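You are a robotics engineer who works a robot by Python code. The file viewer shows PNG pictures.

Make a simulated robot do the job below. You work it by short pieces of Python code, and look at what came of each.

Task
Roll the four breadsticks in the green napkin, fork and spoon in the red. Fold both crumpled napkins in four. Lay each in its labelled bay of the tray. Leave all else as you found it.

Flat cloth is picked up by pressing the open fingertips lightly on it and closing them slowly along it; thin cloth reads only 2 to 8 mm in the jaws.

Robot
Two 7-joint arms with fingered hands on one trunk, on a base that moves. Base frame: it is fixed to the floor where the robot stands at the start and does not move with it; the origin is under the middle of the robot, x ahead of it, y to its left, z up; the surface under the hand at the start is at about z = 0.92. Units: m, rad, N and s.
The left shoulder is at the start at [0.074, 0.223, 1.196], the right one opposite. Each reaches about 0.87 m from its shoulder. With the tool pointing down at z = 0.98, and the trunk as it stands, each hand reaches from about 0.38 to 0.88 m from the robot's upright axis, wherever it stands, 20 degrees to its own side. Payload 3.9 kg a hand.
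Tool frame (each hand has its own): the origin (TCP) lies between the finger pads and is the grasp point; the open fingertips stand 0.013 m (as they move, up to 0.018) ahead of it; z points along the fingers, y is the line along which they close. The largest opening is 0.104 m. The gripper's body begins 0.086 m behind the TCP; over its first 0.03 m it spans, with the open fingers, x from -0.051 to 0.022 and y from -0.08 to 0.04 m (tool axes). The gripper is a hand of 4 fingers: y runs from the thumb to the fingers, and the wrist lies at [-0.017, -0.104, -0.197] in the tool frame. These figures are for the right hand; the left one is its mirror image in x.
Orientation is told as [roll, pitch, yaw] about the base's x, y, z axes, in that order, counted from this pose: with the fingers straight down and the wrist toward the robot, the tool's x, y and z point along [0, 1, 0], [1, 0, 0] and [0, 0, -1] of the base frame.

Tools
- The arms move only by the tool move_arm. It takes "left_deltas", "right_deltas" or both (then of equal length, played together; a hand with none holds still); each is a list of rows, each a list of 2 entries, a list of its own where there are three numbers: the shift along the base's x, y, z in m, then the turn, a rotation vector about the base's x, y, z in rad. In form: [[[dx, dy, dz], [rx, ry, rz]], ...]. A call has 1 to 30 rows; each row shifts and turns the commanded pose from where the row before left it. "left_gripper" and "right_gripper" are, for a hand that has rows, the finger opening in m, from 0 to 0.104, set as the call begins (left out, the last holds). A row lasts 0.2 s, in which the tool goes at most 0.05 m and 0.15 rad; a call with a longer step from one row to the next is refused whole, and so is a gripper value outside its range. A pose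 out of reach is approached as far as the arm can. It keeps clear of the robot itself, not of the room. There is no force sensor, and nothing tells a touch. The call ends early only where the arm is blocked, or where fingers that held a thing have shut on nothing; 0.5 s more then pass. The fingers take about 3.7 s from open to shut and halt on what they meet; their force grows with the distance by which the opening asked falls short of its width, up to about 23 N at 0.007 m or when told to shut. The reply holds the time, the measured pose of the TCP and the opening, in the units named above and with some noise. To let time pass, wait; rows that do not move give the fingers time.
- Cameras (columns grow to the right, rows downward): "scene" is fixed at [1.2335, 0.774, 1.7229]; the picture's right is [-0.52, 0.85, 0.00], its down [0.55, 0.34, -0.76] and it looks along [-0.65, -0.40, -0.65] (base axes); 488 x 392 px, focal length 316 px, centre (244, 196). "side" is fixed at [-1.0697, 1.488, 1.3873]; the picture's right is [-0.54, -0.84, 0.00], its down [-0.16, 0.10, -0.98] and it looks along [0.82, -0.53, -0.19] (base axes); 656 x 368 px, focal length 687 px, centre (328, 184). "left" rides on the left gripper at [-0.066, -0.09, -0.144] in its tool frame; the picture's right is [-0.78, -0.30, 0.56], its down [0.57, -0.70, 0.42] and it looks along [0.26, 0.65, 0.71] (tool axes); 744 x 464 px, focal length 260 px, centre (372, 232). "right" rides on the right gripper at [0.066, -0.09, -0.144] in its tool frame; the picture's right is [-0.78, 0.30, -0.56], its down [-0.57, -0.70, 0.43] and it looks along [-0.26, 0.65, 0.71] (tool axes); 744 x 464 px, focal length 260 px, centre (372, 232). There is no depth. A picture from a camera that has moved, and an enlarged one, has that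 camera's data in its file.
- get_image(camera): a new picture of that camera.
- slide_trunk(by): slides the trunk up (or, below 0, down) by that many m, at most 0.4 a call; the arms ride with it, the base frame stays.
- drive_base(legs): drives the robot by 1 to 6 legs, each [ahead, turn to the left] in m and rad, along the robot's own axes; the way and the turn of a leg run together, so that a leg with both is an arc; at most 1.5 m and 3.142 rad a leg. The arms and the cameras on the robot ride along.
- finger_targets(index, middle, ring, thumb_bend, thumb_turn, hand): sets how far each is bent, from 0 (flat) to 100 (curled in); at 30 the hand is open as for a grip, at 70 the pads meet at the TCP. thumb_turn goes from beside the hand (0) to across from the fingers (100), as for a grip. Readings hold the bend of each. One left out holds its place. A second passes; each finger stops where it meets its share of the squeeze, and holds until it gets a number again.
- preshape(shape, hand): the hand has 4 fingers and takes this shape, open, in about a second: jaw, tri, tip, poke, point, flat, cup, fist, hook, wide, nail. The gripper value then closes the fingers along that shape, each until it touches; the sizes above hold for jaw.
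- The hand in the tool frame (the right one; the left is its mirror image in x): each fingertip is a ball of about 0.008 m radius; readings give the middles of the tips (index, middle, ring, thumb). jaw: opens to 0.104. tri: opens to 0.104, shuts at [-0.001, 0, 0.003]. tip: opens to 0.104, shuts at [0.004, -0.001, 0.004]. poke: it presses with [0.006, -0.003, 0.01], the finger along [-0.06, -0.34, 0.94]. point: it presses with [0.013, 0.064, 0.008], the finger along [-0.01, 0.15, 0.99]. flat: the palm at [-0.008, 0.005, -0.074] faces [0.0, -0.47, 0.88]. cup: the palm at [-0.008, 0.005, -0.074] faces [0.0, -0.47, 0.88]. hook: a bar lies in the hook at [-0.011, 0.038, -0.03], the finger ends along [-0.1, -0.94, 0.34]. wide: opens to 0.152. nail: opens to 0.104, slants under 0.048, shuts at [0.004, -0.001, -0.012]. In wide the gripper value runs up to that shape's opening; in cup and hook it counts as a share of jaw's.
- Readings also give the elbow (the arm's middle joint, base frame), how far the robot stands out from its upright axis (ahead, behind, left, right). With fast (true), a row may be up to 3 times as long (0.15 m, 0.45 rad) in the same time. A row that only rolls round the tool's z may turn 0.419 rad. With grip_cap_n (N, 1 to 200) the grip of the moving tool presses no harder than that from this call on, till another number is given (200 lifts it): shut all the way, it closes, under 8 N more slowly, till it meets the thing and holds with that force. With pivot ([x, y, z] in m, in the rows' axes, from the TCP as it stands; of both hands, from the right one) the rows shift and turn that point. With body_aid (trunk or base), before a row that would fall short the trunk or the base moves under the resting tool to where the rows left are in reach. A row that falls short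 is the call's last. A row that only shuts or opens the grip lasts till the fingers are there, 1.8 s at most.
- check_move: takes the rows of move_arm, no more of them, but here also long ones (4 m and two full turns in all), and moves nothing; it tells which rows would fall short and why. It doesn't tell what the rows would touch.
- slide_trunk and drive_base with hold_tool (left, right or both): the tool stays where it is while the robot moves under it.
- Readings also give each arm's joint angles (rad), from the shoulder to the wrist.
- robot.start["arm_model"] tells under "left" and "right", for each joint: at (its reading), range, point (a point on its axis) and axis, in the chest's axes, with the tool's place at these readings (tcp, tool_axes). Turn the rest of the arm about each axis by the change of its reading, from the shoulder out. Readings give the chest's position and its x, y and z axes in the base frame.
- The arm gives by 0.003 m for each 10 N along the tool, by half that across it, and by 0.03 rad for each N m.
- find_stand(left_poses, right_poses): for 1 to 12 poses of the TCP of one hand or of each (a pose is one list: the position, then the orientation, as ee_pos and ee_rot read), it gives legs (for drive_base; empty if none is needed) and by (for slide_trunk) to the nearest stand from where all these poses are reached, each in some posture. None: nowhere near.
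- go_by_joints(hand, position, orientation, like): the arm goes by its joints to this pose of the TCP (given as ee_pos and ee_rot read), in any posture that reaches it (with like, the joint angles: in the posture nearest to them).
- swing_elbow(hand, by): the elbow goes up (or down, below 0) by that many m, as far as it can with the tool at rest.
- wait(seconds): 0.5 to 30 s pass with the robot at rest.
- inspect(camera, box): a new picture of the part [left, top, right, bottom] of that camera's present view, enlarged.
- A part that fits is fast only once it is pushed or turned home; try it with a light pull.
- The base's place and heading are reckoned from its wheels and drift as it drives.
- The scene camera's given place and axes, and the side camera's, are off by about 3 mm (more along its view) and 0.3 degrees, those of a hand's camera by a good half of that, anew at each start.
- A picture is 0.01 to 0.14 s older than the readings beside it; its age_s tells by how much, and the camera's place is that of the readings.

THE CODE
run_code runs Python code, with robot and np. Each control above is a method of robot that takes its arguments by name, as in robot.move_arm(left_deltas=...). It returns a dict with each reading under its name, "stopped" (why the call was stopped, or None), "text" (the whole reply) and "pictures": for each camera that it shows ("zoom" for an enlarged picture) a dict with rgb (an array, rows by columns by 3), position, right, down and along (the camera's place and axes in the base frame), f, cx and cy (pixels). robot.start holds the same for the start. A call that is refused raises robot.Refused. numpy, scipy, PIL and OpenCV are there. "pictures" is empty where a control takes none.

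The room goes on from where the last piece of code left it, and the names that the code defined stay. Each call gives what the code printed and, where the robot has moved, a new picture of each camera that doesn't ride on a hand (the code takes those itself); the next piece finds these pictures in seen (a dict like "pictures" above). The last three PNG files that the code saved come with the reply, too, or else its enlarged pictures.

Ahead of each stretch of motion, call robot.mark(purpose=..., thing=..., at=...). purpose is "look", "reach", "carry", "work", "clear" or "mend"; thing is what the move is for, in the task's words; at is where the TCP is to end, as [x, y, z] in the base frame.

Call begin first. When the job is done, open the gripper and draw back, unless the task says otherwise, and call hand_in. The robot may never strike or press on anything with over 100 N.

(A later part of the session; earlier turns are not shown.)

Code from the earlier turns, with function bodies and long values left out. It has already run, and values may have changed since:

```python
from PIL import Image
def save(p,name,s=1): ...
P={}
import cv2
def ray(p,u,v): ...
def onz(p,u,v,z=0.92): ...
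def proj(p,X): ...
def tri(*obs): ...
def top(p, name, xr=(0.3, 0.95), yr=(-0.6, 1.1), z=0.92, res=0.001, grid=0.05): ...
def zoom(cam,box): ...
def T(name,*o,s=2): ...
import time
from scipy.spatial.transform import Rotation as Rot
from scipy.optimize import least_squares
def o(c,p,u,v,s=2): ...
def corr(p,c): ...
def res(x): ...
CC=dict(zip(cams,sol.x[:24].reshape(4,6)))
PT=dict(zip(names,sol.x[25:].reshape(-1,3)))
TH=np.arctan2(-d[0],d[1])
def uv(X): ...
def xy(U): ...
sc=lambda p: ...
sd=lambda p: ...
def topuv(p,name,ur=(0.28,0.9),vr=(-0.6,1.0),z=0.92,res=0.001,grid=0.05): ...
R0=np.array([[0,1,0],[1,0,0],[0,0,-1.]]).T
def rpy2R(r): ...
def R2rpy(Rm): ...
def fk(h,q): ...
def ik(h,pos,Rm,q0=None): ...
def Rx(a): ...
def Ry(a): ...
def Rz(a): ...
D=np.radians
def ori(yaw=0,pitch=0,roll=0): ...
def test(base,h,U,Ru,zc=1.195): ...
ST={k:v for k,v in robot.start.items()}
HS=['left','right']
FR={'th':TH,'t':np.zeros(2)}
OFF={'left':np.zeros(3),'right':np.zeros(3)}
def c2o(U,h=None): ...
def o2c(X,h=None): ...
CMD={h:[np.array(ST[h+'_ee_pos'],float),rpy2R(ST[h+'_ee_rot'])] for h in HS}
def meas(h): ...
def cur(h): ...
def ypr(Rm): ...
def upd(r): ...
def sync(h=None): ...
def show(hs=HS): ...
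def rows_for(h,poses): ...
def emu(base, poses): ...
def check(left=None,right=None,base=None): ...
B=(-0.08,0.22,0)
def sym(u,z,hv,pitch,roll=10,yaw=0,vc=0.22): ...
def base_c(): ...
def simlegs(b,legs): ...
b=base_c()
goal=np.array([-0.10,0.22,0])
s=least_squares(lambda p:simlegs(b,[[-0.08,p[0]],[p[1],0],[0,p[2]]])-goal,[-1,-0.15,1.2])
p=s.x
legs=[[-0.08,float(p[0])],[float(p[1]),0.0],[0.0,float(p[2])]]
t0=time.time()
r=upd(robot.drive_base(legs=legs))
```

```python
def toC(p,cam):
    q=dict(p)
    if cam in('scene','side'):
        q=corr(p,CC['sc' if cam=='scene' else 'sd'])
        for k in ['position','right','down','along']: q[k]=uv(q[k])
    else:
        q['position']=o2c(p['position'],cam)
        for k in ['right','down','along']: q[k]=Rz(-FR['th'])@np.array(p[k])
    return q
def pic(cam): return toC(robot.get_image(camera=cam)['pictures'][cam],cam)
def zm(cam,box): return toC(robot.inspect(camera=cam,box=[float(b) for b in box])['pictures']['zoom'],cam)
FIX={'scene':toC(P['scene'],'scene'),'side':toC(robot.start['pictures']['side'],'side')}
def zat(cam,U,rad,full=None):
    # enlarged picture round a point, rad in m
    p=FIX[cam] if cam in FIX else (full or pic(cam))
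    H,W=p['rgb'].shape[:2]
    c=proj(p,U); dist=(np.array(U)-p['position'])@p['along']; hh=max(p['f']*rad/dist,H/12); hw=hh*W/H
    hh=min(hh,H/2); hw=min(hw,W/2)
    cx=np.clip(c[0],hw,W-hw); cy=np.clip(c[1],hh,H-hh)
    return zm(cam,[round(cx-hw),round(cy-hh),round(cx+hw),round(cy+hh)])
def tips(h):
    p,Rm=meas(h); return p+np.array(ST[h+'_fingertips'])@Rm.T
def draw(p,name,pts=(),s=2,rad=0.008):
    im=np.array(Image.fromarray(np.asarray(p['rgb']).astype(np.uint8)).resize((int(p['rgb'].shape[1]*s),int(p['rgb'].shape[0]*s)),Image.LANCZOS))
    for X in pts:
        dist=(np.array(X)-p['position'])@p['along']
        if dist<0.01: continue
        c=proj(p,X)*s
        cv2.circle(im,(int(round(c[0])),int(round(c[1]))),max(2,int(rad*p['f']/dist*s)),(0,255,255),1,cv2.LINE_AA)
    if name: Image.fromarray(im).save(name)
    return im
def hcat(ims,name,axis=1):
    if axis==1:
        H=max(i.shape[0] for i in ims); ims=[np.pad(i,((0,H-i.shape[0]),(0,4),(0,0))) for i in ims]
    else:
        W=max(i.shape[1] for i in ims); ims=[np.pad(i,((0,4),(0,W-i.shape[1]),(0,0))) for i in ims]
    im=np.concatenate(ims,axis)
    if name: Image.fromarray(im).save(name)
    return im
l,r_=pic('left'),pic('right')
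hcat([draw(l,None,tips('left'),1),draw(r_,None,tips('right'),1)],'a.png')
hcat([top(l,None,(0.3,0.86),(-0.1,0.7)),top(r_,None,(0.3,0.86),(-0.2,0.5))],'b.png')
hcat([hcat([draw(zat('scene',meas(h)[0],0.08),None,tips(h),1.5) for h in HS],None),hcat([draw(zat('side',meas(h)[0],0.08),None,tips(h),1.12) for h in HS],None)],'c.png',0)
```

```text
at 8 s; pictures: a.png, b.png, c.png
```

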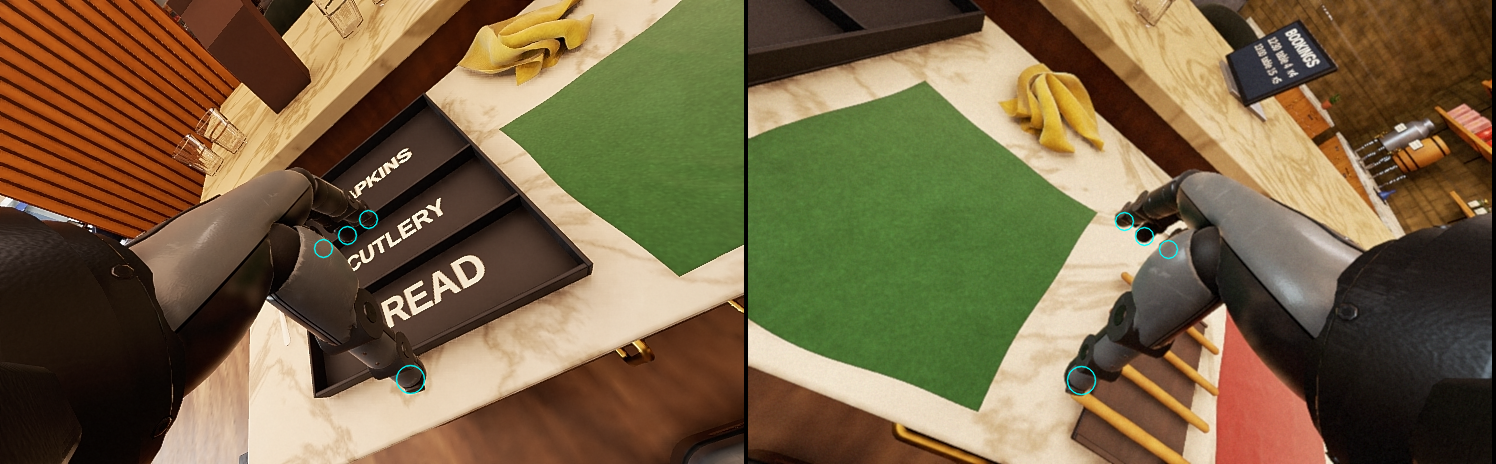

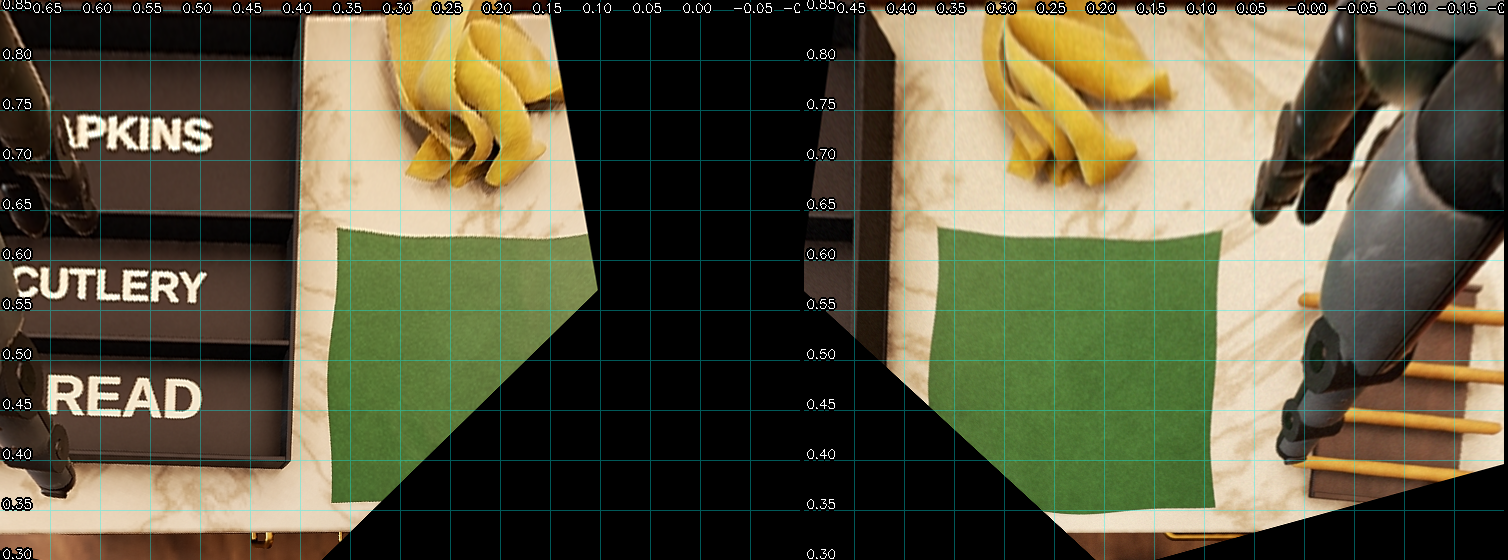

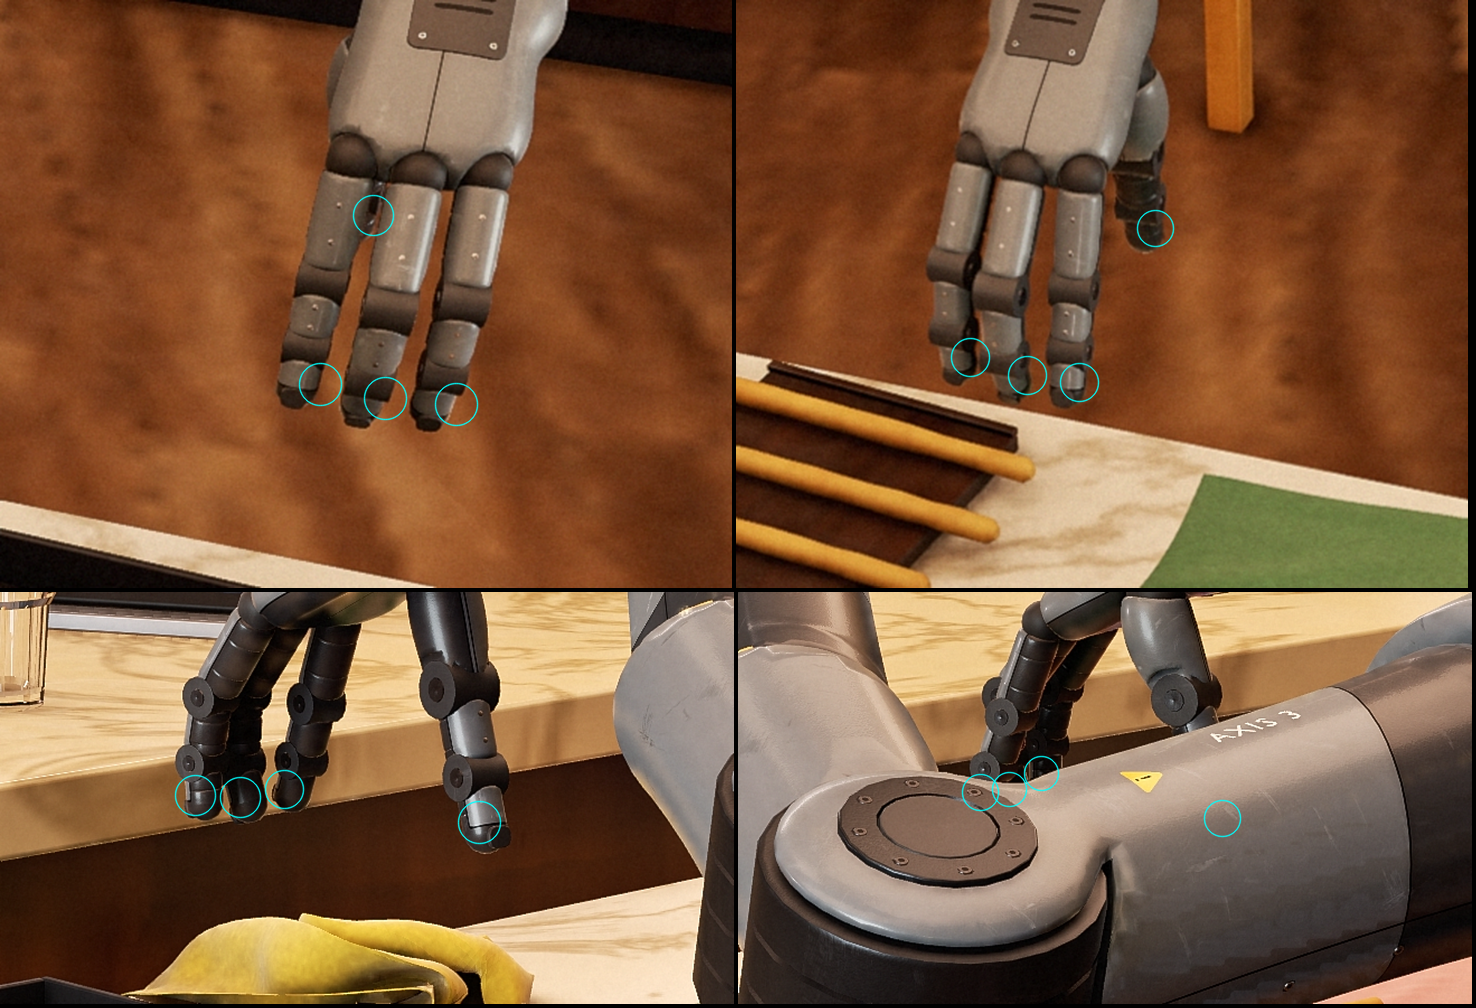

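```python
UR=(0.30,0.86); VR=(-0.80,1.0)
def mosaic(vs=np.arange(-0.7,1.0,0.2)):
    acc=None
    for v in vs:
        for u in (0.42,0.66):
            z=zat('scene',(u,v,0.92),0.17)
            im=top(z,None,UR,VR,grid=0).astype(np.float32)
            m=top(dict(z,rgb=np.full_like(z['rgb'],255)),None,UR,VR,grid=0)[...,0]>250
            w=cv2.distanceTransform(m.astype(np.uint8),cv2.DIST_L2,3)**2
            if acc is None: acc=np.zeros_like(im); ws=np.zeros(w.shape,np.float32)
            acc+=im*w[...,None]; ws+=w
    return (acc/np.maximum(ws,1e-6)[...,None]).astype(np.uint8)
MAP=mosaic(); Image.fromarray(MAP).save('map.png')
def hp(im):
    g=np.log(im[...,2].astype(np.float32)+20); return cv2.GaussianBlur(g,(0,0),1.6)-cv2.GaussianBlur(g,(0,0),9)
def marble(im):
    f=im.astype(np.float32); r,g,b=f[...,0],f[...,1],f[...,2]
    return (g>110)&(b>0.5*r)&(r>=g*0.97)&(g>0.72*r)&(r>140)
def register(p,sr=22,ps=24,verbose=True):
    im=top(p,None,UR,VR,grid=0); a=hp(im); b=hp(MAP)
    k=np.ones((9,9),np.uint8)
    ma=cv2.erode(cv2.morphologyEx(marble(im).astype(np.uint8),cv2.MORPH_CLOSE,np.ones((5,5),np.uint8)),k); mb=cv2.erode(cv2.morphologyEx(marble(MAP).astype(np.uint8),cv2.MORPH_CLOSE,np.ones((5,5),np.uint8)),k)
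    mb[:int((UR[1]-0.75)*1000)]=0; mb[int((UR[1]-0.335)*1000):]=0
    M=[]
    for i in range(ps+sr,a.shape[0]-ps-sr,12):
        for j in range(ps+sr,a.shape[1]-ps-sr,12):
            if ma[i-ps:i+ps,j-ps:j+ps].mean()<0.97 or mb[i-ps:i+ps,j-ps:j+ps].mean()<0.9: continue
            c=cv2.matchTemplate(b[i-ps-sr:i+ps+sr,j-ps-sr:j+ps+sr],a[i-ps:i+ps,j-ps:j+ps],cv2.TM_CCOEFF_NORMED)
            y,x=np.unravel_index(c.argmax(),c.shape)
            if c[y,x]<0.7 or y in(0,2*sr) or x in(0,2*sr): continue
            dy=0.5*(c[y-1,x]-c[y+1,x])/(c[y-1,x]-2*c[y,x]+c[y+1,x]); dx=0.5*(c[y,x-1]-c[y,x+1])/(c[y,x-1]-2*c[y,x]+c[y,x+1])
            M.append([UR[1]-i/1000,VR[1]-j/1000,-(y+dy-sr)/1000,-(x+dx-sr)/1000])
    M=np.array(M)
    if len(M)<4: print('few matches',len(M)); return None
    px=proj(p,np.c_[M[:,:2],np.full(len(M),0.92)]); W=np.c_[M[:,:2]+M[:,2:],np.full(len(M),0.92)]
    f=lambda c:np.r_[((proj(corr(p,c),W)-px)/0.7).ravel(),c[:3]/0.02,c[3:5]/0.002,c[5]/0.006]
    s=least_squares(f,np.zeros(6),loss='soft_l1')
    if verbose: print('n',len(M),'span',np.round(M[:,:2].min(0),2),np.round(M[:,:2].max(0),2),'median shift mm',np.round(np.median(M[:,2:],0)*1000,1),'cam mm',np.round(s.x[:3]*1000,1),'rot deg',np.round(np.degrees(s.x[3:]),2),'rms',np.round(np.median(np.abs(s.fun)),2))
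    return s.x
for p in (l,r_): register(p)
for h in HS: register(toC(P[h],h))
```

```text
n 97 span [0.39 0.31] [0.73 0.92] median shift mm [ 1.8 -7.9] cam mm [-2.4 -5.6 -0.7] rot deg [ 0.03 -0.07 -0.62] rms 0.26
n 83 span [0.36 0.01] [0.73 0.37] median shift mm [-5.7 -7.4] cam mm [-0.3 -5.9 -4.1] rot deg [-0.1   0.16 -0.23] rms 0.38
n 179 span [ 0.48 -0.23] [0.73 0.14] median shift mm [-5.2  0.8] cam mm [-5.5  1.6 -2. ] rot deg [-0.08 -0.28 -0.26] rms 0.34
n 282 span [ 0.43 -0.75] [0.73 0.07] median shift mm [-2.7  2.9] cam mm [ 0.3  0.8 -2. ] rot deg [-0.03  0.4   0.01] rms 0.22
at 8 s; pictures: map.png
```

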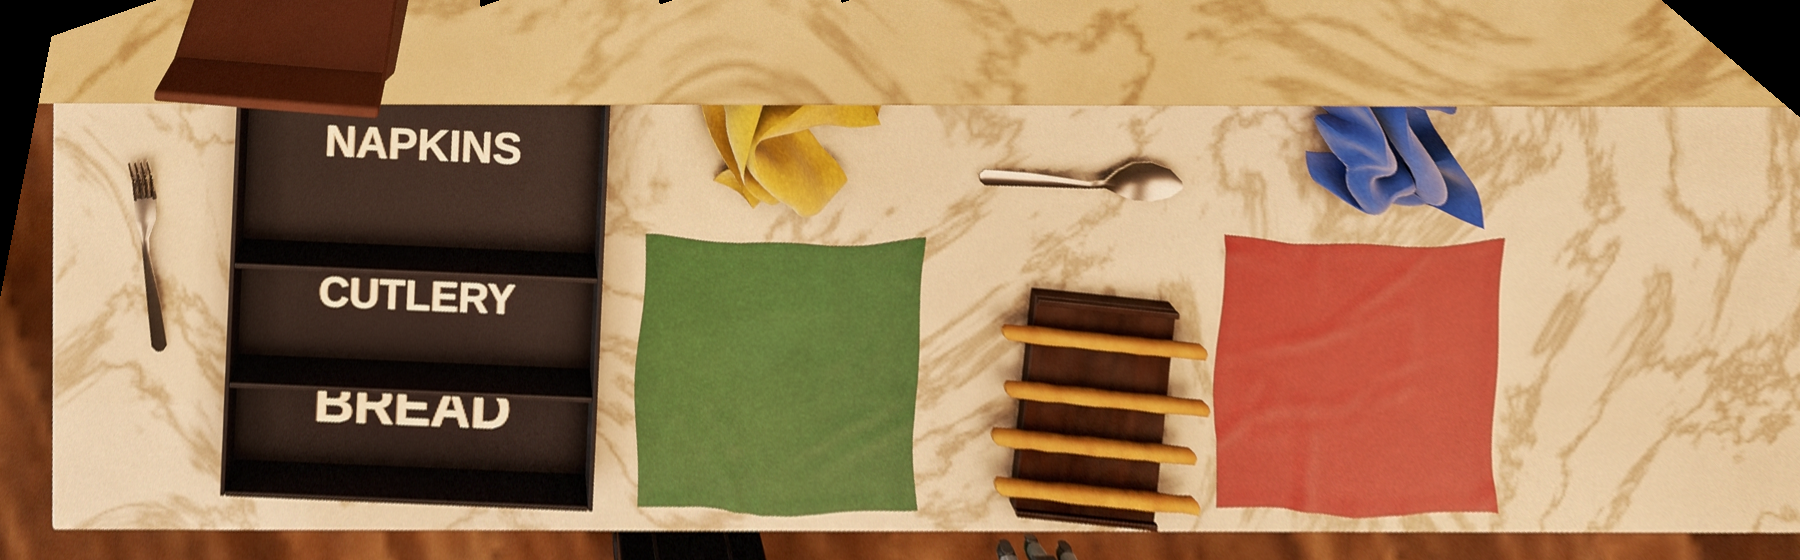

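```python
from scipy.interpolate import CubicHermiteSpline, PchipInterpolator
def turnFR(deg,about):
    X=c2o([about[0],about[1],0]); FR['th']+=D(deg); FR['t']=FR['t']+(X-c2o([about[0],about[1],0]))[:2]
turnFR(0.3,(0.35,0.3))
OFF['left']=np.array([-0.002,-0.006,-0.001]); OFF['right']=np.array([-0.002,-0.006,-0.003])
def spline(h,wps,v,w,times=None):
    p0,Rs=cur(h); Ps=[p0]; Rv=[np.zeros(3)]; T=[0.]; Rp=Rs
    for i,wp in enumerate(wps):
        U=np.array(wp[0],float); Ru=wp[1] if len(wp)>1 and wp[1] is not None else Rp; vi=wp[2] if len(wp)>2 else v
        dt=max(np.linalg.norm(U-Ps[-1])/vi,np.linalg.norm(Rot.from_matrix(Ru@Rp.T).as_rotvec())/w,0.3)
        T.append(T[-1]+dt); Ps.append(U); Rv.append(Rot.from_matrix(Ru@Rs.T).as_rotvec()); Rp=Ru
    return np.array(T),np.c_[np.array(Ps),np.array(Rv)],Rs
def sample(T,Y,Rs,n):
    dY=PchipInterpolator(T,Y).derivative()(T); dY[0]*=0.4; dY[-1]*=0.3
    Q=CubicHermiteSpline(T,Y,dY)(np.linspace(0,T[-1],n+1)[1:])
    return [(q[:3],Rot.from_rotvec(q[3:]).as_matrix()@Rs) for q in Q]
def plan(left=None,right=None,v=0.036,w=0.11,n=None):
    sp={h:spline(h,wp,v,w) for h,wp in (('left',left),('right',right)) if wp}
    if len(sp)==2 and len(left)==len(right):
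        T=np.r_[0,np.cumsum(np.maximum(np.diff(sp['left'][0]),np.diff(sp['right'][0])))]
        sp={h:(T,s[1],s[2]) for h,s in sp.items()}
    n=max(n or 1,int(np.ceil(max(s[0][-1] for s in sp.values()))))
    while True:
        ps={h:sample(*s,n) for h,s in sp.items()}; rows={h:rows_for(h,p) for h,p in ps.items()}
        if all(np.linalg.norm(r[0])<0.0495 and np.linalg.norm(r[1])<0.148 for rr in rows.values() for r in rr): return ps
        n+=1
def play(ps,lg=None,rg=None,quiet=False,pre=True,**kw):
    n=len(next(iter(ps.values())))
    for i in range(0,n,30):
        a={h+'_deltas':rows_for(h,p[i:i+30]) for h,p in ps.items()}
        if pre:
            c=robot.check_move(**a)
            if 'every row is in reach' not in c['text']:
                print('NOT MOVED:',c['text']); raise RuntimeError('reach')
        if i==0:
            if lg is not None: a['left_gripper']=float(lg)
            if rg is not None: a['right_gripper']=float(rg)
        r=upd(robot.move_arm(**a,**kw))
        for h,p in ps.items():
            U,Ru=p[min(i+29,n-1)]; CMD[h]=[c2o(U,h),Rz(FR['th'])@Ru]
        if r.get('stopped'):
            print(r['text'][:600]); show(list(ps)); sync(); raise RuntimeError('stopped')
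    if not quiet: show(list(ps))
    return r
def go(left=None,right=None,lg=None,rg=None,v=0.036,w=0.11,n=None,**kw):
    if lg is not None and not left: left=[cur('left')]
    if rg is not None and not right: right=[cur('right')]
    return play(plan(left,right,v,w,n),lg,rg,**kw)
def mark(purpose,thing,U,h='right'): robot.mark(purpose=purpose,thing=thing,at=[float(x) for x in c2o(U,h)])
STK=[(uv(PT['s%dL'%i])+uv(PT['s%dR'%i]))/2 for i in (4,3,2,1)]; print(STK)
s=STK[0]
mark('reach','breadstick',[s[0],s[1]+0.003,0.947])
r=go(right=[((s[0]+0.01,s[1]+0.03,1.03),ori(-4)),((s[0],s[1]+0.003,0.985),ori(-5.5),0.02)],rg=0.032,n=12)
print(r['text'])
p=pic('right'); register(p); draw(p,'a.png',list(tips('right'))+[uv(PT[k]) for k in PT if k[0]=='s' and k[1]!='p'],2,0.0065)
```

```text
[array([ 0.3846, -0.0845,  0.9361]), array([ 0.4335, -0.0815,  0.9364]), array([ 0.4802, -0.0942,  0.9361]), array([ 0.5354, -0.092 ,  0.9361])]
right t=10.2 [ 0.3844 -0.0814  0.9852] [-5.5  0.2  0.1] err [-0.1  0.1  0.2] w 0.0331 bend [58.0, 58.0, 58.0, 57.0, 100.0] q [ 0.15  1.75 -0.18  2.09 -1.88  0.96 -2.34] elb [ 0.   -0.28  1.25]
t: 10.2
left_ee_pos: [0.2736, 0.6362, 1.108]
left_ee_rot: [-0.003, 0.004, 0.232]
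left_grip_width: 0.1037
left_shape: jaw
left_bend: [30.0, 30.0, 30.0, 30.0, 98.0]
left_fingertips: [[-0.0121, 0.0585, 0.0038], [0.0112, 0.0596, 0.0043], [0.0354, 0.0604, 0.0005], [0.0005, -0.0598, 0.001]]
left_joint angles: [0.218, 1.37, 0.131, 2.276, 1.203, -1.482, 0.733]
left_elbow: [-0.1349, 0.7219, 1.1509]
right_ee_pos: [0.3955, 0.0096, 0.9882]
right_ee_rot: [0.002, -0.003, 0.125]
right_grip_width: 0.0331
right_shape: jaw
right_bend: [58.0, 58.0, 58.0, 57.0, 100.0]
right_fingertips: [[0.0103, 0.0241, 0.0041], [-0.011, 0.0241, 0.003], [-0.0326, 0.0251, 0.0009], [0.0004, -0.0246, 0.002]]
right_joint angles: [0.154, 1.747, -0.178, 2.093, -1.88, 0.956, -2.344]
right_elbow: [0.0661, -0.2701, 1.246]
right joints allow a turn about the tool's z of: [5.76, -0.349]
trunk travel left (down, up): [-0.648, 0.292]
robot x, y, heading: [-0.1487, 0.1987, 0.224]
stands out: [0.59, 0.24, 0.58, 0.58]
chest position: [-0.152, 0.2007, 1.1949]
chest axes: [[0.975, 0.2223, -0.0001], [-0.2223, 0.975, 0.0], [0.0001, 0.0, 1.0]]
n 140 span [ 0.36 -0.15] [0.73 0.14] median shift mm [ 0.9 -0.3] cam mm [3.3 0.8 3. ] rot deg [ 0.04  0.61 -0.24] rms 0.37
at 10 s; pictures: scene, side, a.png
```

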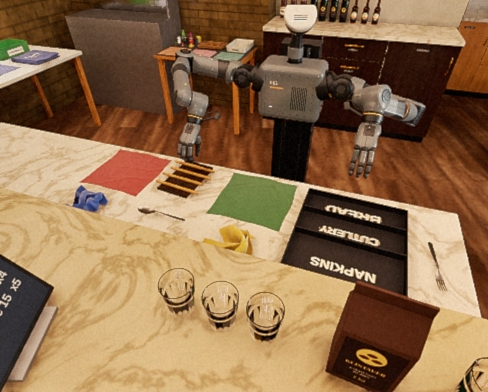

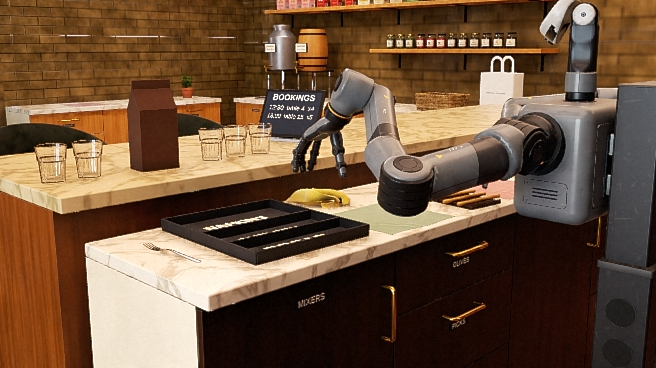

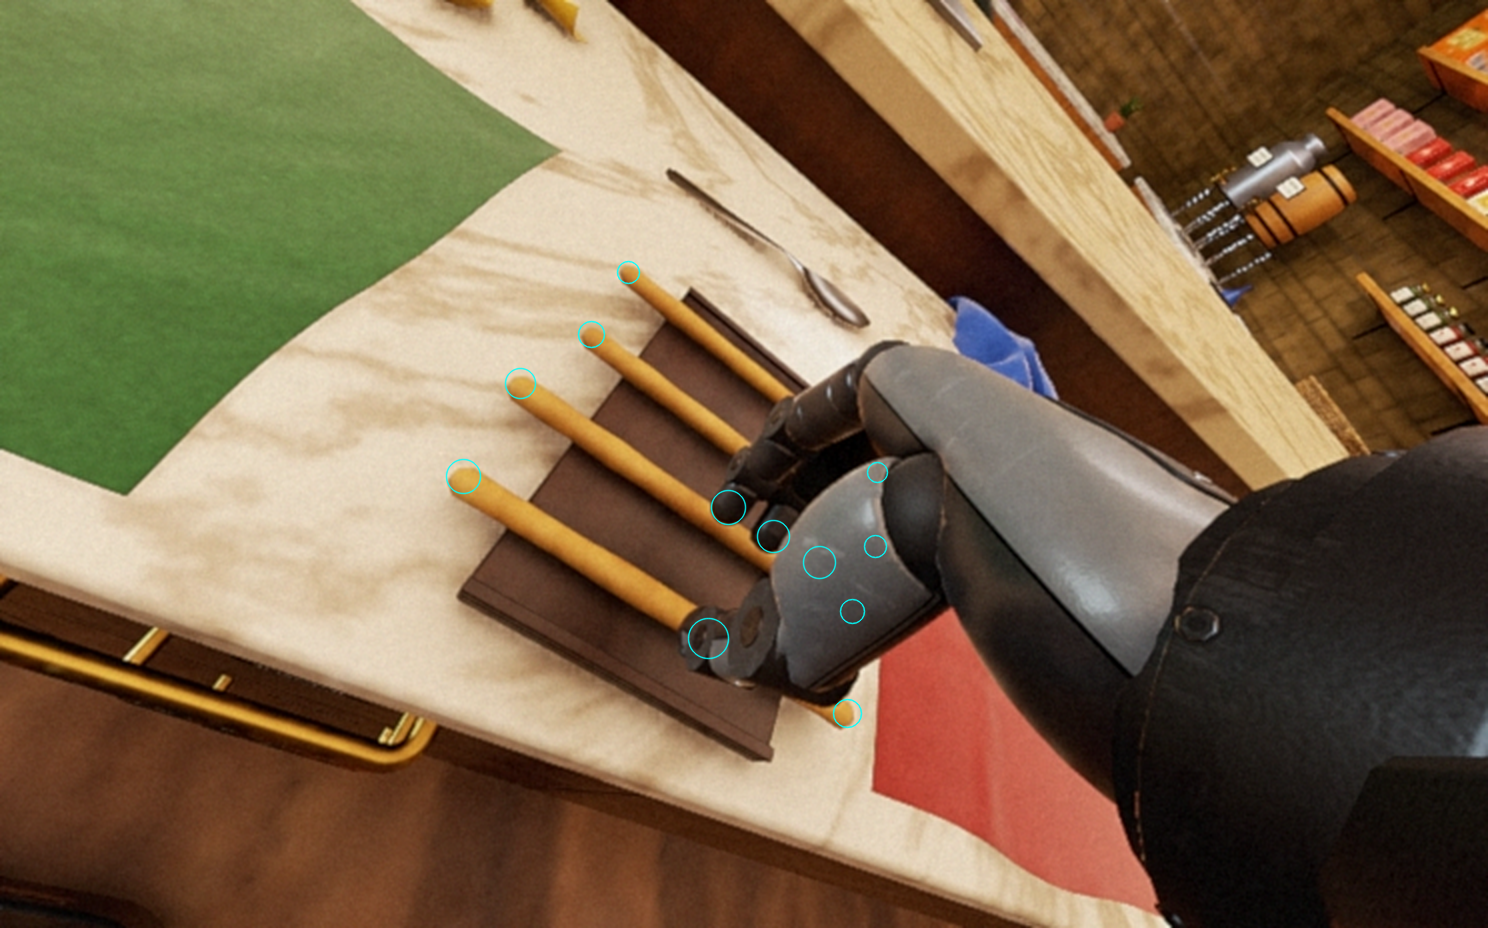

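```python
go(right=[((s[0],s[1]+0.003,0.9410),ori(-5.5))],rg=0.027,v=0.012)
r=go(rg=0.0,grip_cap_n=8); print(ST['right_fingertips']); print(tips('right'))
p=pic('right'); register(p); a=draw(zat('right',meas('right')[0],0.07,p),None,[],1)
b=draw(zat('scene',meas('right')[0],0.08),None,tips('right'),1.5)
hcat([a,b],'a.png')
```

```text
right t=11.4 [ 0.3843 -0.0814  0.9425] [-5.5  0.3  0.1] err [-0.2  0.1  1.5] w 0.0266 bend [60.0, 60.0, 59.0, 60.0, 100.0] q [ 0.16  1.65 -0.26  2.09 -2.02  0.94 -2.31] elb [ 0.01 -0.28  1.22]
right t=13.1 [ 0.3843 -0.0811  0.9427] [-5.5  0.3  0.1] err [-0.3  0.4  1.7] w 0.0078 bend [67.0, 68.0, 70.0, 66.0, 100.0] q [ 0.16  1.65 -0.26  2.09 -2.02  0.94 -2.31] elb [ 0.01 -0.28  1.22]
[[0.0079, 0.0113, 0.004], [-0.0113, 0.0109, 0.004], [-0.0293, 0.0087, -0.0002], [-0.0004, -0.0142, 0.0027]]
[[ 0.3963 -0.0743  0.9388]
 [ 0.3941 -0.0934  0.9387]
 [ 0.3902 -0.1111  0.9429]
 [ 0.3701 -0.0801  0.9399]]
n 124 span [ 0.36 -0.53] [0.73 0.09] median shift mm [ 0.3 -0.1] cam mm [2.8 1.1 2.1] rot deg [-0.05  0.46 -0.19] rms 0.32
at 13 s; pictures: scene, side, a.png
```

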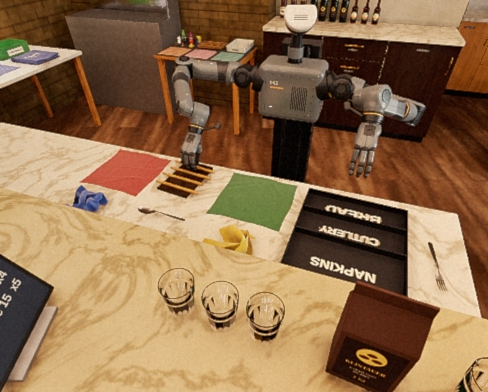

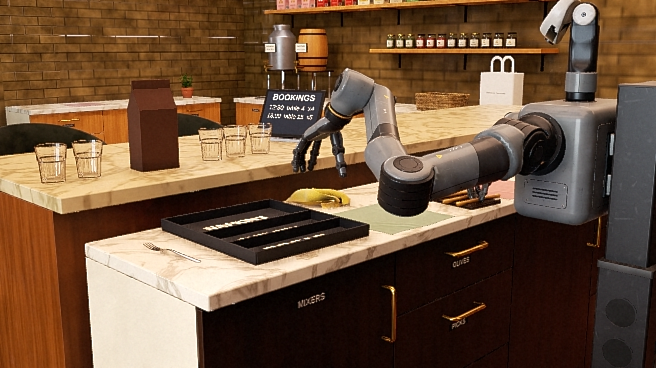

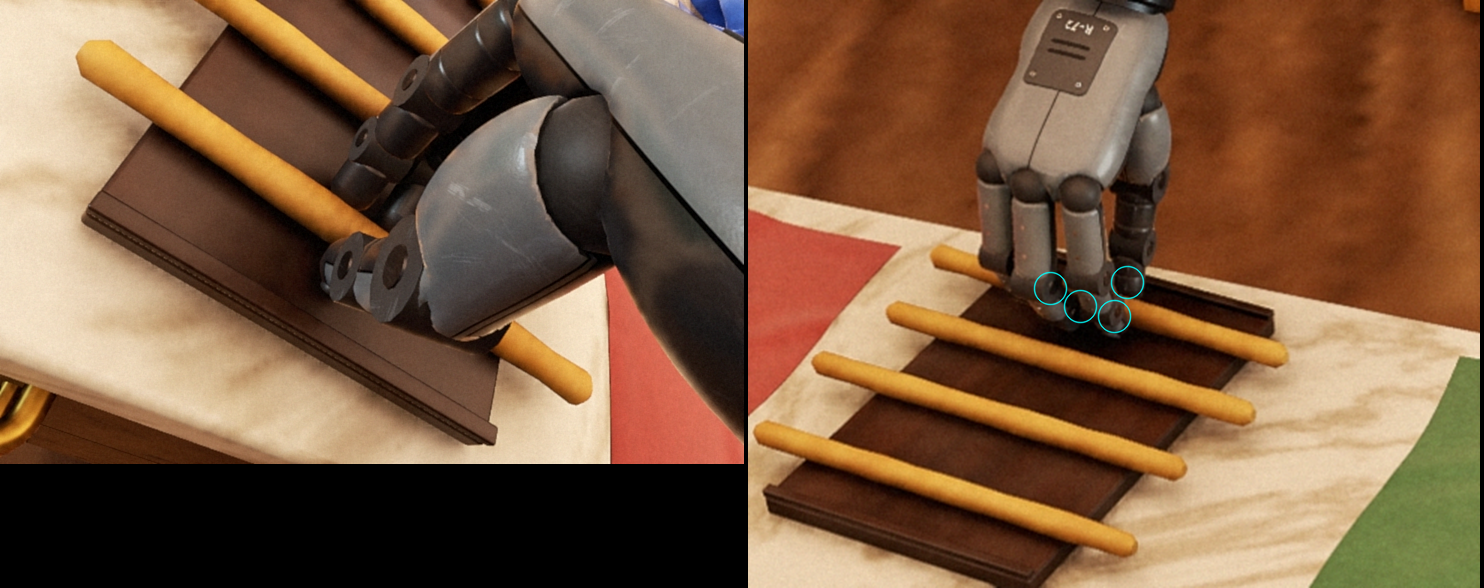

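```python
tgt=np.array([0.428,0.2235,0.9355])
mark('carry','breadstick',tgt)
go(right=[((s[0],s[1]+0.003,0.962),None,0.01),((s[0]+0.01,s[1]+0.06,0.985),ori(-4)),((tgt[0],tgt[1]-0.03,0.975),ori(0)),((tgt[0],tgt[1],0.948),ori(0),0.02),(tgt,ori(0),0.007)])
p=pic('right'); register(p); a=draw(p,None,[],1)
b=draw(zat('scene',meas('right')[0],0.10),None,[],1.5)
hcat([a,b],'a.png')
```

```text
right t=16.4 [0.4282 0.2237 0.9358] [-0. -0.  0.] err [0.2 0.2 0.3] w 0.0076 bend [68.0, 68.0, 70.0, 67.0, 100.0] q [ 0.94  0.67 -0.84  1.86 -2.54  1.57 -2.04] elb [ 0.22 -0.11  1.09]
n 36 span [0.42 0.04] [0.73 0.37] median shift mm [-1.8 -0.6] cam mm [ 1.9 -0.6  0.4] rot deg [-0.1   0.29  0.13] rms 0.23
at 16 s; pictures: scene, side, a.png
```

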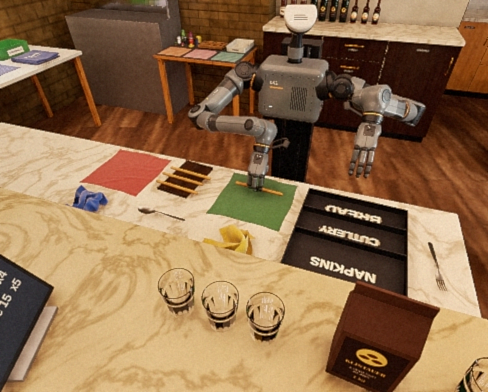

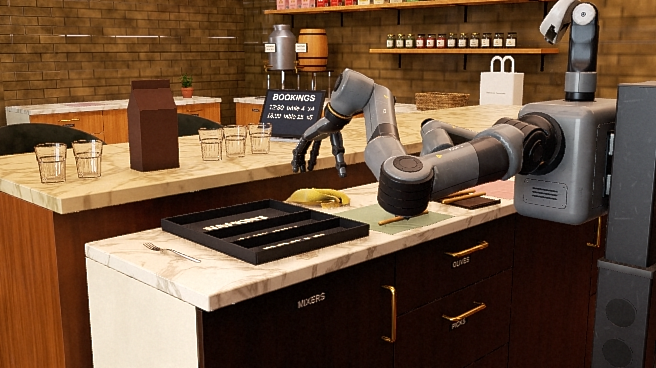

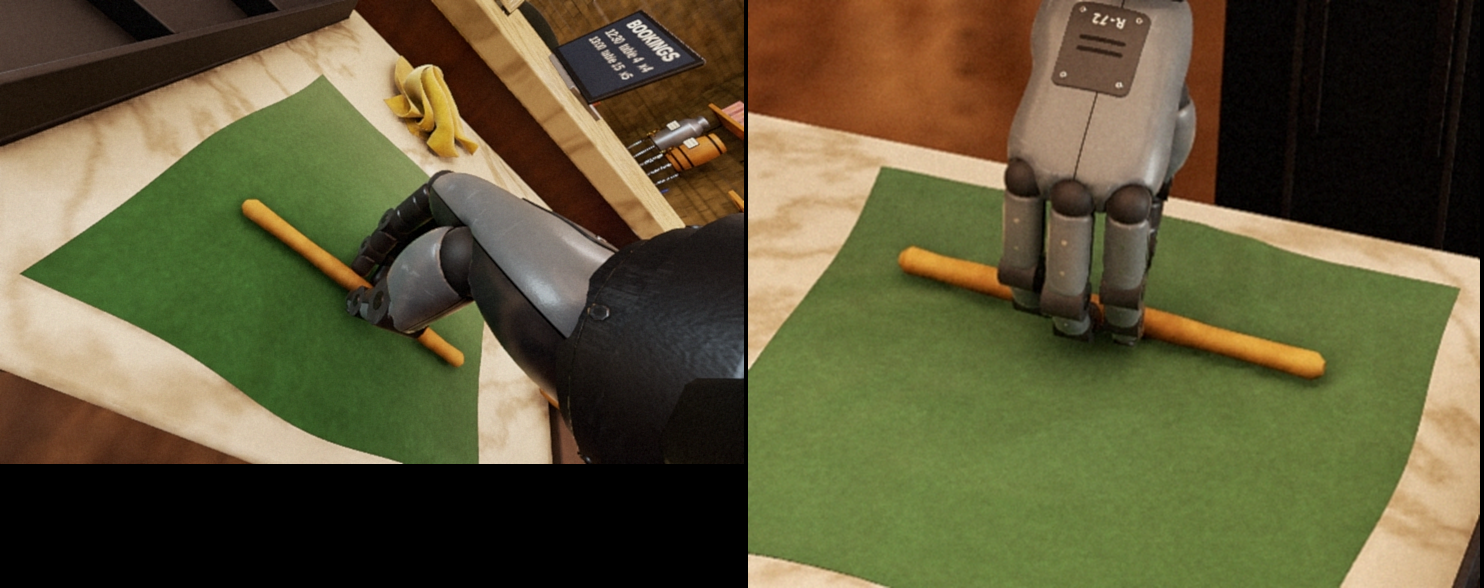

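```python
def gtop(name=None,ur=(0.32,0.66),vr=(0.05,0.39),z=0.928,res=0.0005):
    c=((ur[0]+ur[1])/2,(vr[0]+vr[1])/2,0.92)
    return top(zat('scene',c,0.46*max(ur[1]-ur[0],vr[1]-vr[0])),name,ur,vr,z,res,0.02 if res<=0.0004 else 0.05)
a=gtop()
mark('clear','breadstick',[0.428,0.2235,0.97])
go(rg=0.027,quiet=True)
s=STK[1]
mark('reach','breadstick',[s[0],s[1]+0.003,0.942])
go(right=[((0.428,0.2235,0.955),None,0.012),((0.43,0.18,0.978),ori(-1)),((s[0],s[1]+0.03,0.978),ori(-5.4)),((s[0],s[1]+0.003,0.958),ori(-5.4),0.02),((s[0],s[1]+0.003,0.9422),ori(-5.4),0.008)])
hcat([a,gtop()],'a.png')
p=pic('right'); draw(zat('right',meas('right')[0],0.07,p),'b.png',[],1)
```

```text
right t=21.0 [ 0.4333 -0.0783  0.9433] [-5.4  0.1  0. ] err [-0.2  0.3  1.1] w 0.0264 bend [60.0, 60.0, 60.0, 60.0, 100.0] q [ 0.38  1.45 -0.39  1.93 -2.08  1.06 -2.42] elb [ 0.05 -0.27  1.17]
at 21 s; pictures: scene, side, a.png, b.png
```

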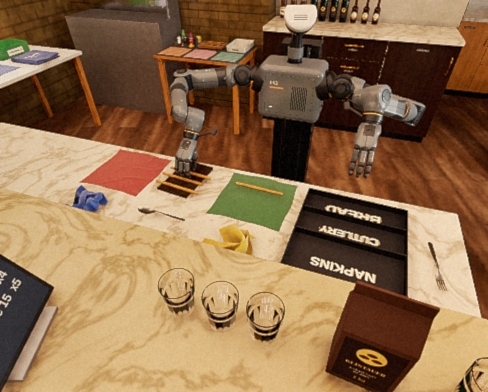

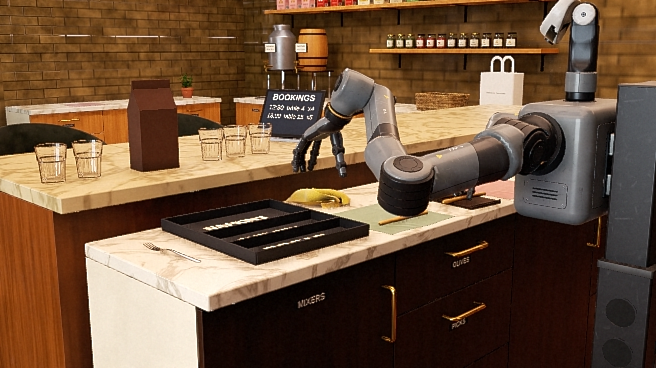

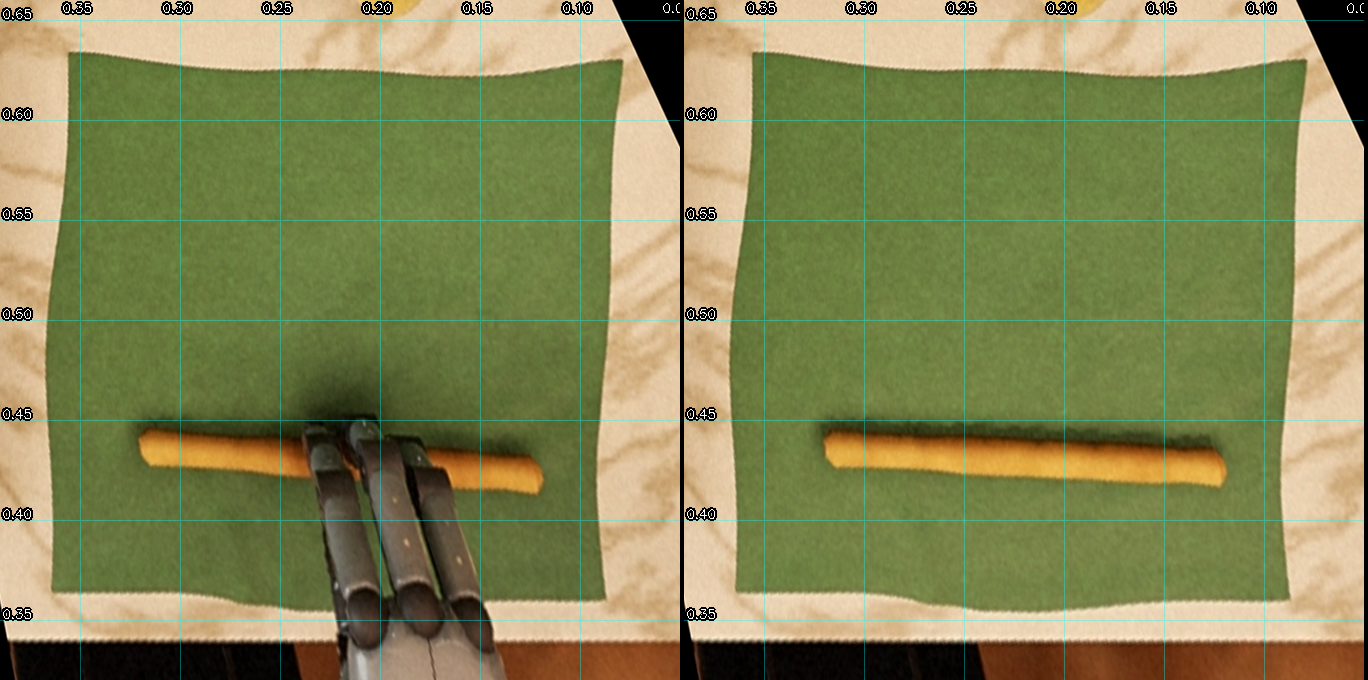

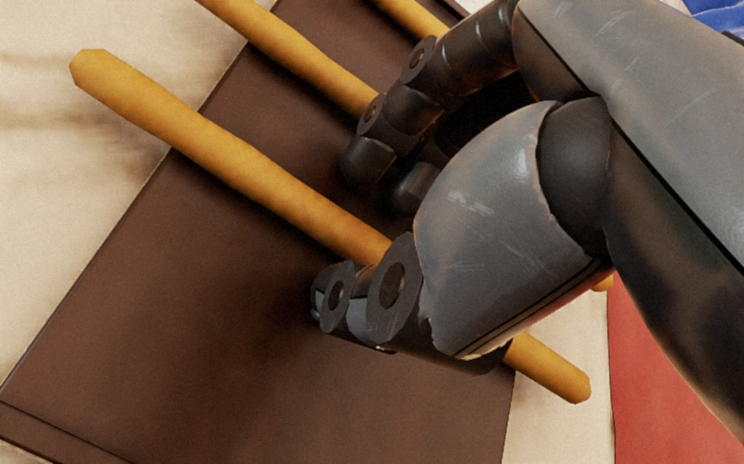

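```python
go(rg=0.0,quiet=True); print(ST['right_grip_width'])
tgt=np.array([0.4435,0.2235,0.9452])
mark('carry','breadstick',tgt)
go(right=[((s[0],s[1]+0.003,0.962),None,0.01),((s[0]+0.005,s[1]+0.06,0.98),ori(-3)),((tgt[0],tgt[1]-0.03,0.975),ori(2)),((tgt[0],tgt[1],0.955),ori(2.5),0.02),(tgt,ori(2.5),0.007)])
p=pic('right'); hcat([gtop(),draw(zat('right',meas('right')[0],0.10,p),None,[],1)],'a.png')
```

```text
0.0089
right t=25.6 [0.4434 0.2235 0.9455] [ 2.6  0.2 -0.1] err [-0.1 -0.   0.3] w 0.0087 bend [67.0, 68.0, 70.0, 67.0, 100.0] q [ 0.97  0.67 -0.83  1.82 -2.5   1.52 -2.11] elb [ 0.22 -0.11  1.09]
at 26 s; pictures: scene, side, a.png
```

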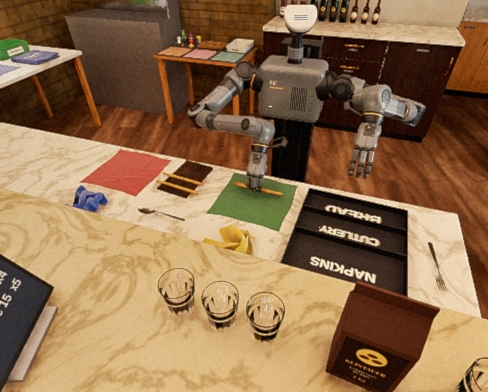

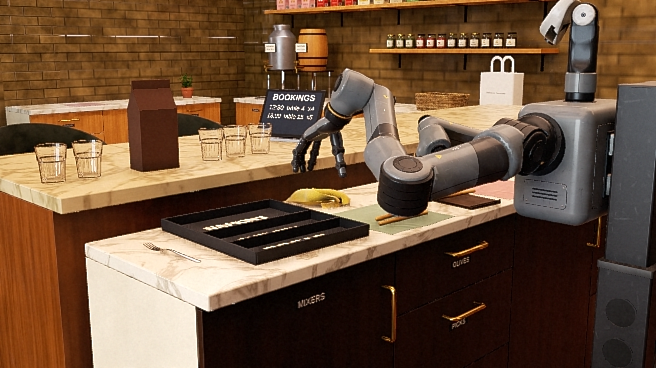

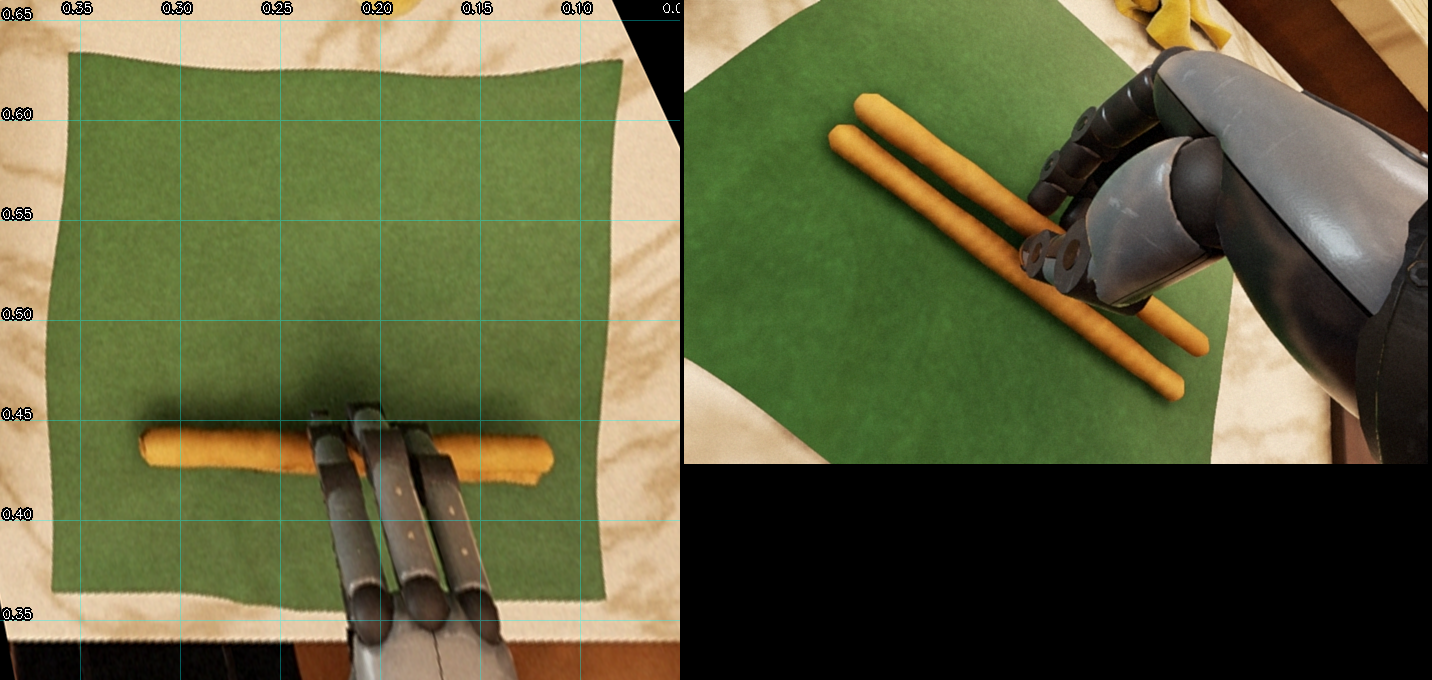

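```python
mark('clear','breadstick',[tgt[0],tgt[1],0.97])
go(rg=0.027,quiet=True)
s=STK[2]
mark('reach','breadstick',[s[0],s[1]+0.003,0.942])
go(right=[((tgt[0],tgt[1],0.96),None,0.012),((tgt[0]+0.005,0.18,0.978),ori(1)),((s[0],s[1]+0.03,0.978),ori(-5.4)),((s[0],s[1]+0.003,0.958),ori(-5.4),0.02),((s[0],s[1]+0.003,0.9422),ori(-5.4),0.008)])
p=pic('right'); hcat([gtop(),draw(zat('right',meas('right')[0],0.07,p),None,[],1)],'a.png')
```

```text
right t=30.3 [ 0.4801 -0.0909  0.9433] [-5.3  0.2  0.1] err [-0.2  0.2  1.1] w 0.0281 bend [60.0, 60.0, 60.0, 59.0, 100.0] q [ 0.5   1.33 -0.45  1.74 -2.08  1.07 -2.55] elb [ 0.08 -0.26  1.15]
at 30 s; pictures: scene, side, a.png
```

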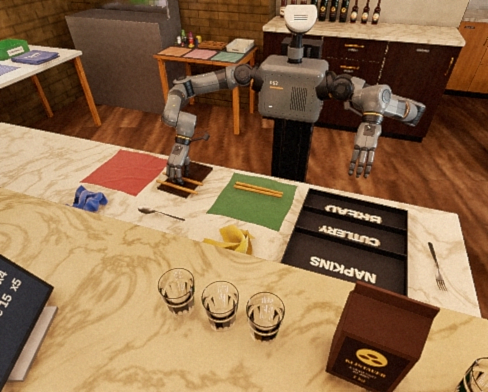

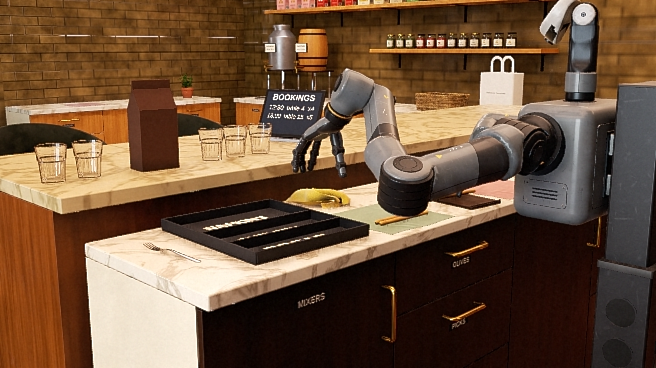

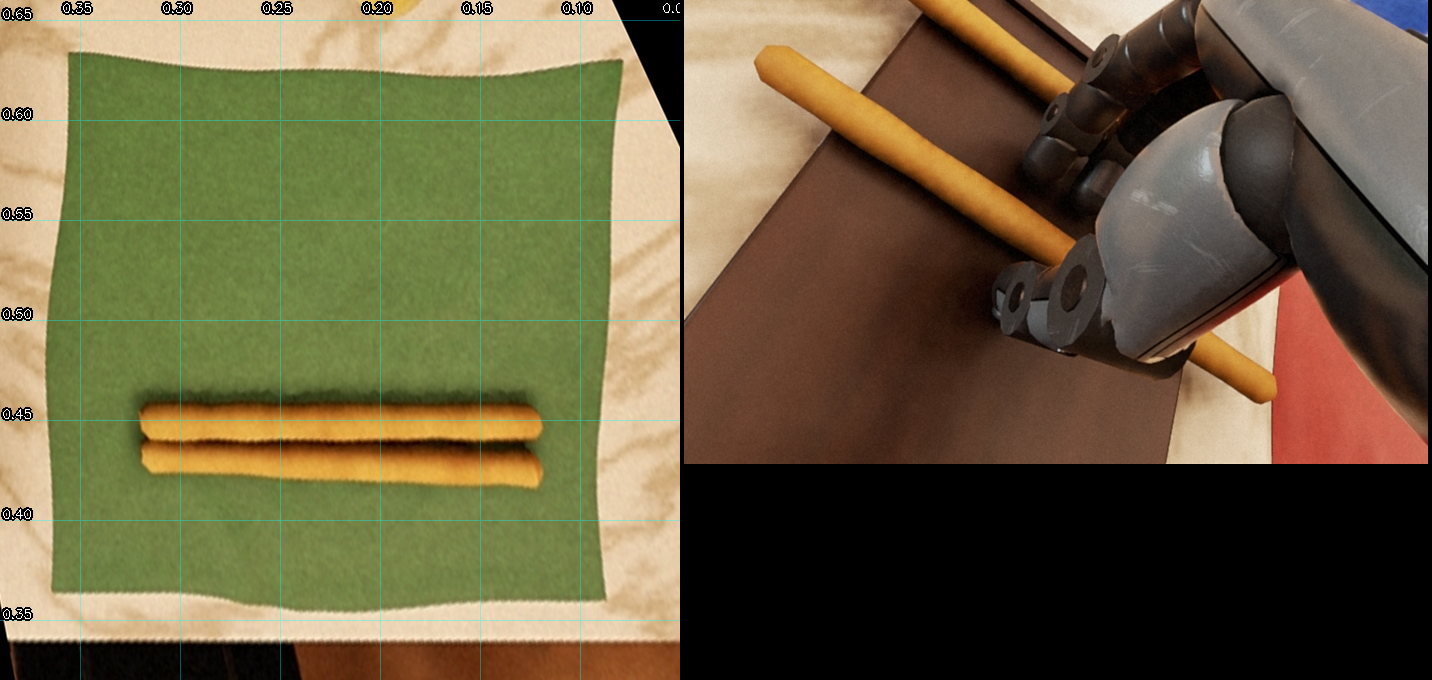

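```python
go(rg=0.0,quiet=True); print(ST['right_grip_width'])
tgt=np.array([0.4392,0.2235,0.9452])
mark('carry','breadstick',tgt)
go(right=[((s[0],s[1]+0.003,0.962),None,0.01),((s[0]-0.005,s[1]+0.06,0.98),ori(-3)),((tgt[0],tgt[1]-0.03,0.975),ori(2)),((tgt[0],tgt[1],0.955),ori(2.5),0.02),(tgt,ori(2.5),0.007)])
assert ST['right_grip_width']>0.005
mark('clear','breadstick',[tgt[0],tgt[1],0.97])
go(rg=0.027,quiet=True)
s=STK[3]
mark('reach','breadstick',[s[0],s[1]+0.003,0.942])
go(right=[((tgt[0],tgt[1],0.96),None,0.012),((tgt[0]+0.012,0.18,0.978),ori(1)),((s[0]-0.005,s[1]+0.03,0.978),ori(-5.4)),((s[0],s[1]+0.003,0.958),ori(-5.4),0.02),((s[0],s[1]+0.003,0.9422),ori(-5.4),0.008)])
p=pic('right'); hcat([gtop(),draw(zat('right',meas('right')[0],0.07,p),None,[],1)],'a.png')
```

```text
0.0076
right t=35.3 [0.439  0.2238 0.9464] [2.4 0.3 0.2] err [-0.2  0.3  1.2] w 0.0082 bend [69.0, 69.0, 70.0, 65.0, 100.0] q [ 0.96  0.67 -0.82  1.83 -2.51  1.53 -2.1 ] elb [ 0.22 -0.11  1.09]
right t=39.9 [ 0.5345 -0.0889  0.9449] [-5.4  0.2  0. ] err [-0.9  0.   2.7] w 0.0266 bend [60.0, 60.0, 59.0, 59.0, 100.0] q [ 0.66  1.18 -0.52  1.52 -2.13  1.1  -2.65] elb [ 0.12 -0.23  1.13]
at 40 s; pictures: scene, side, a.png
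```

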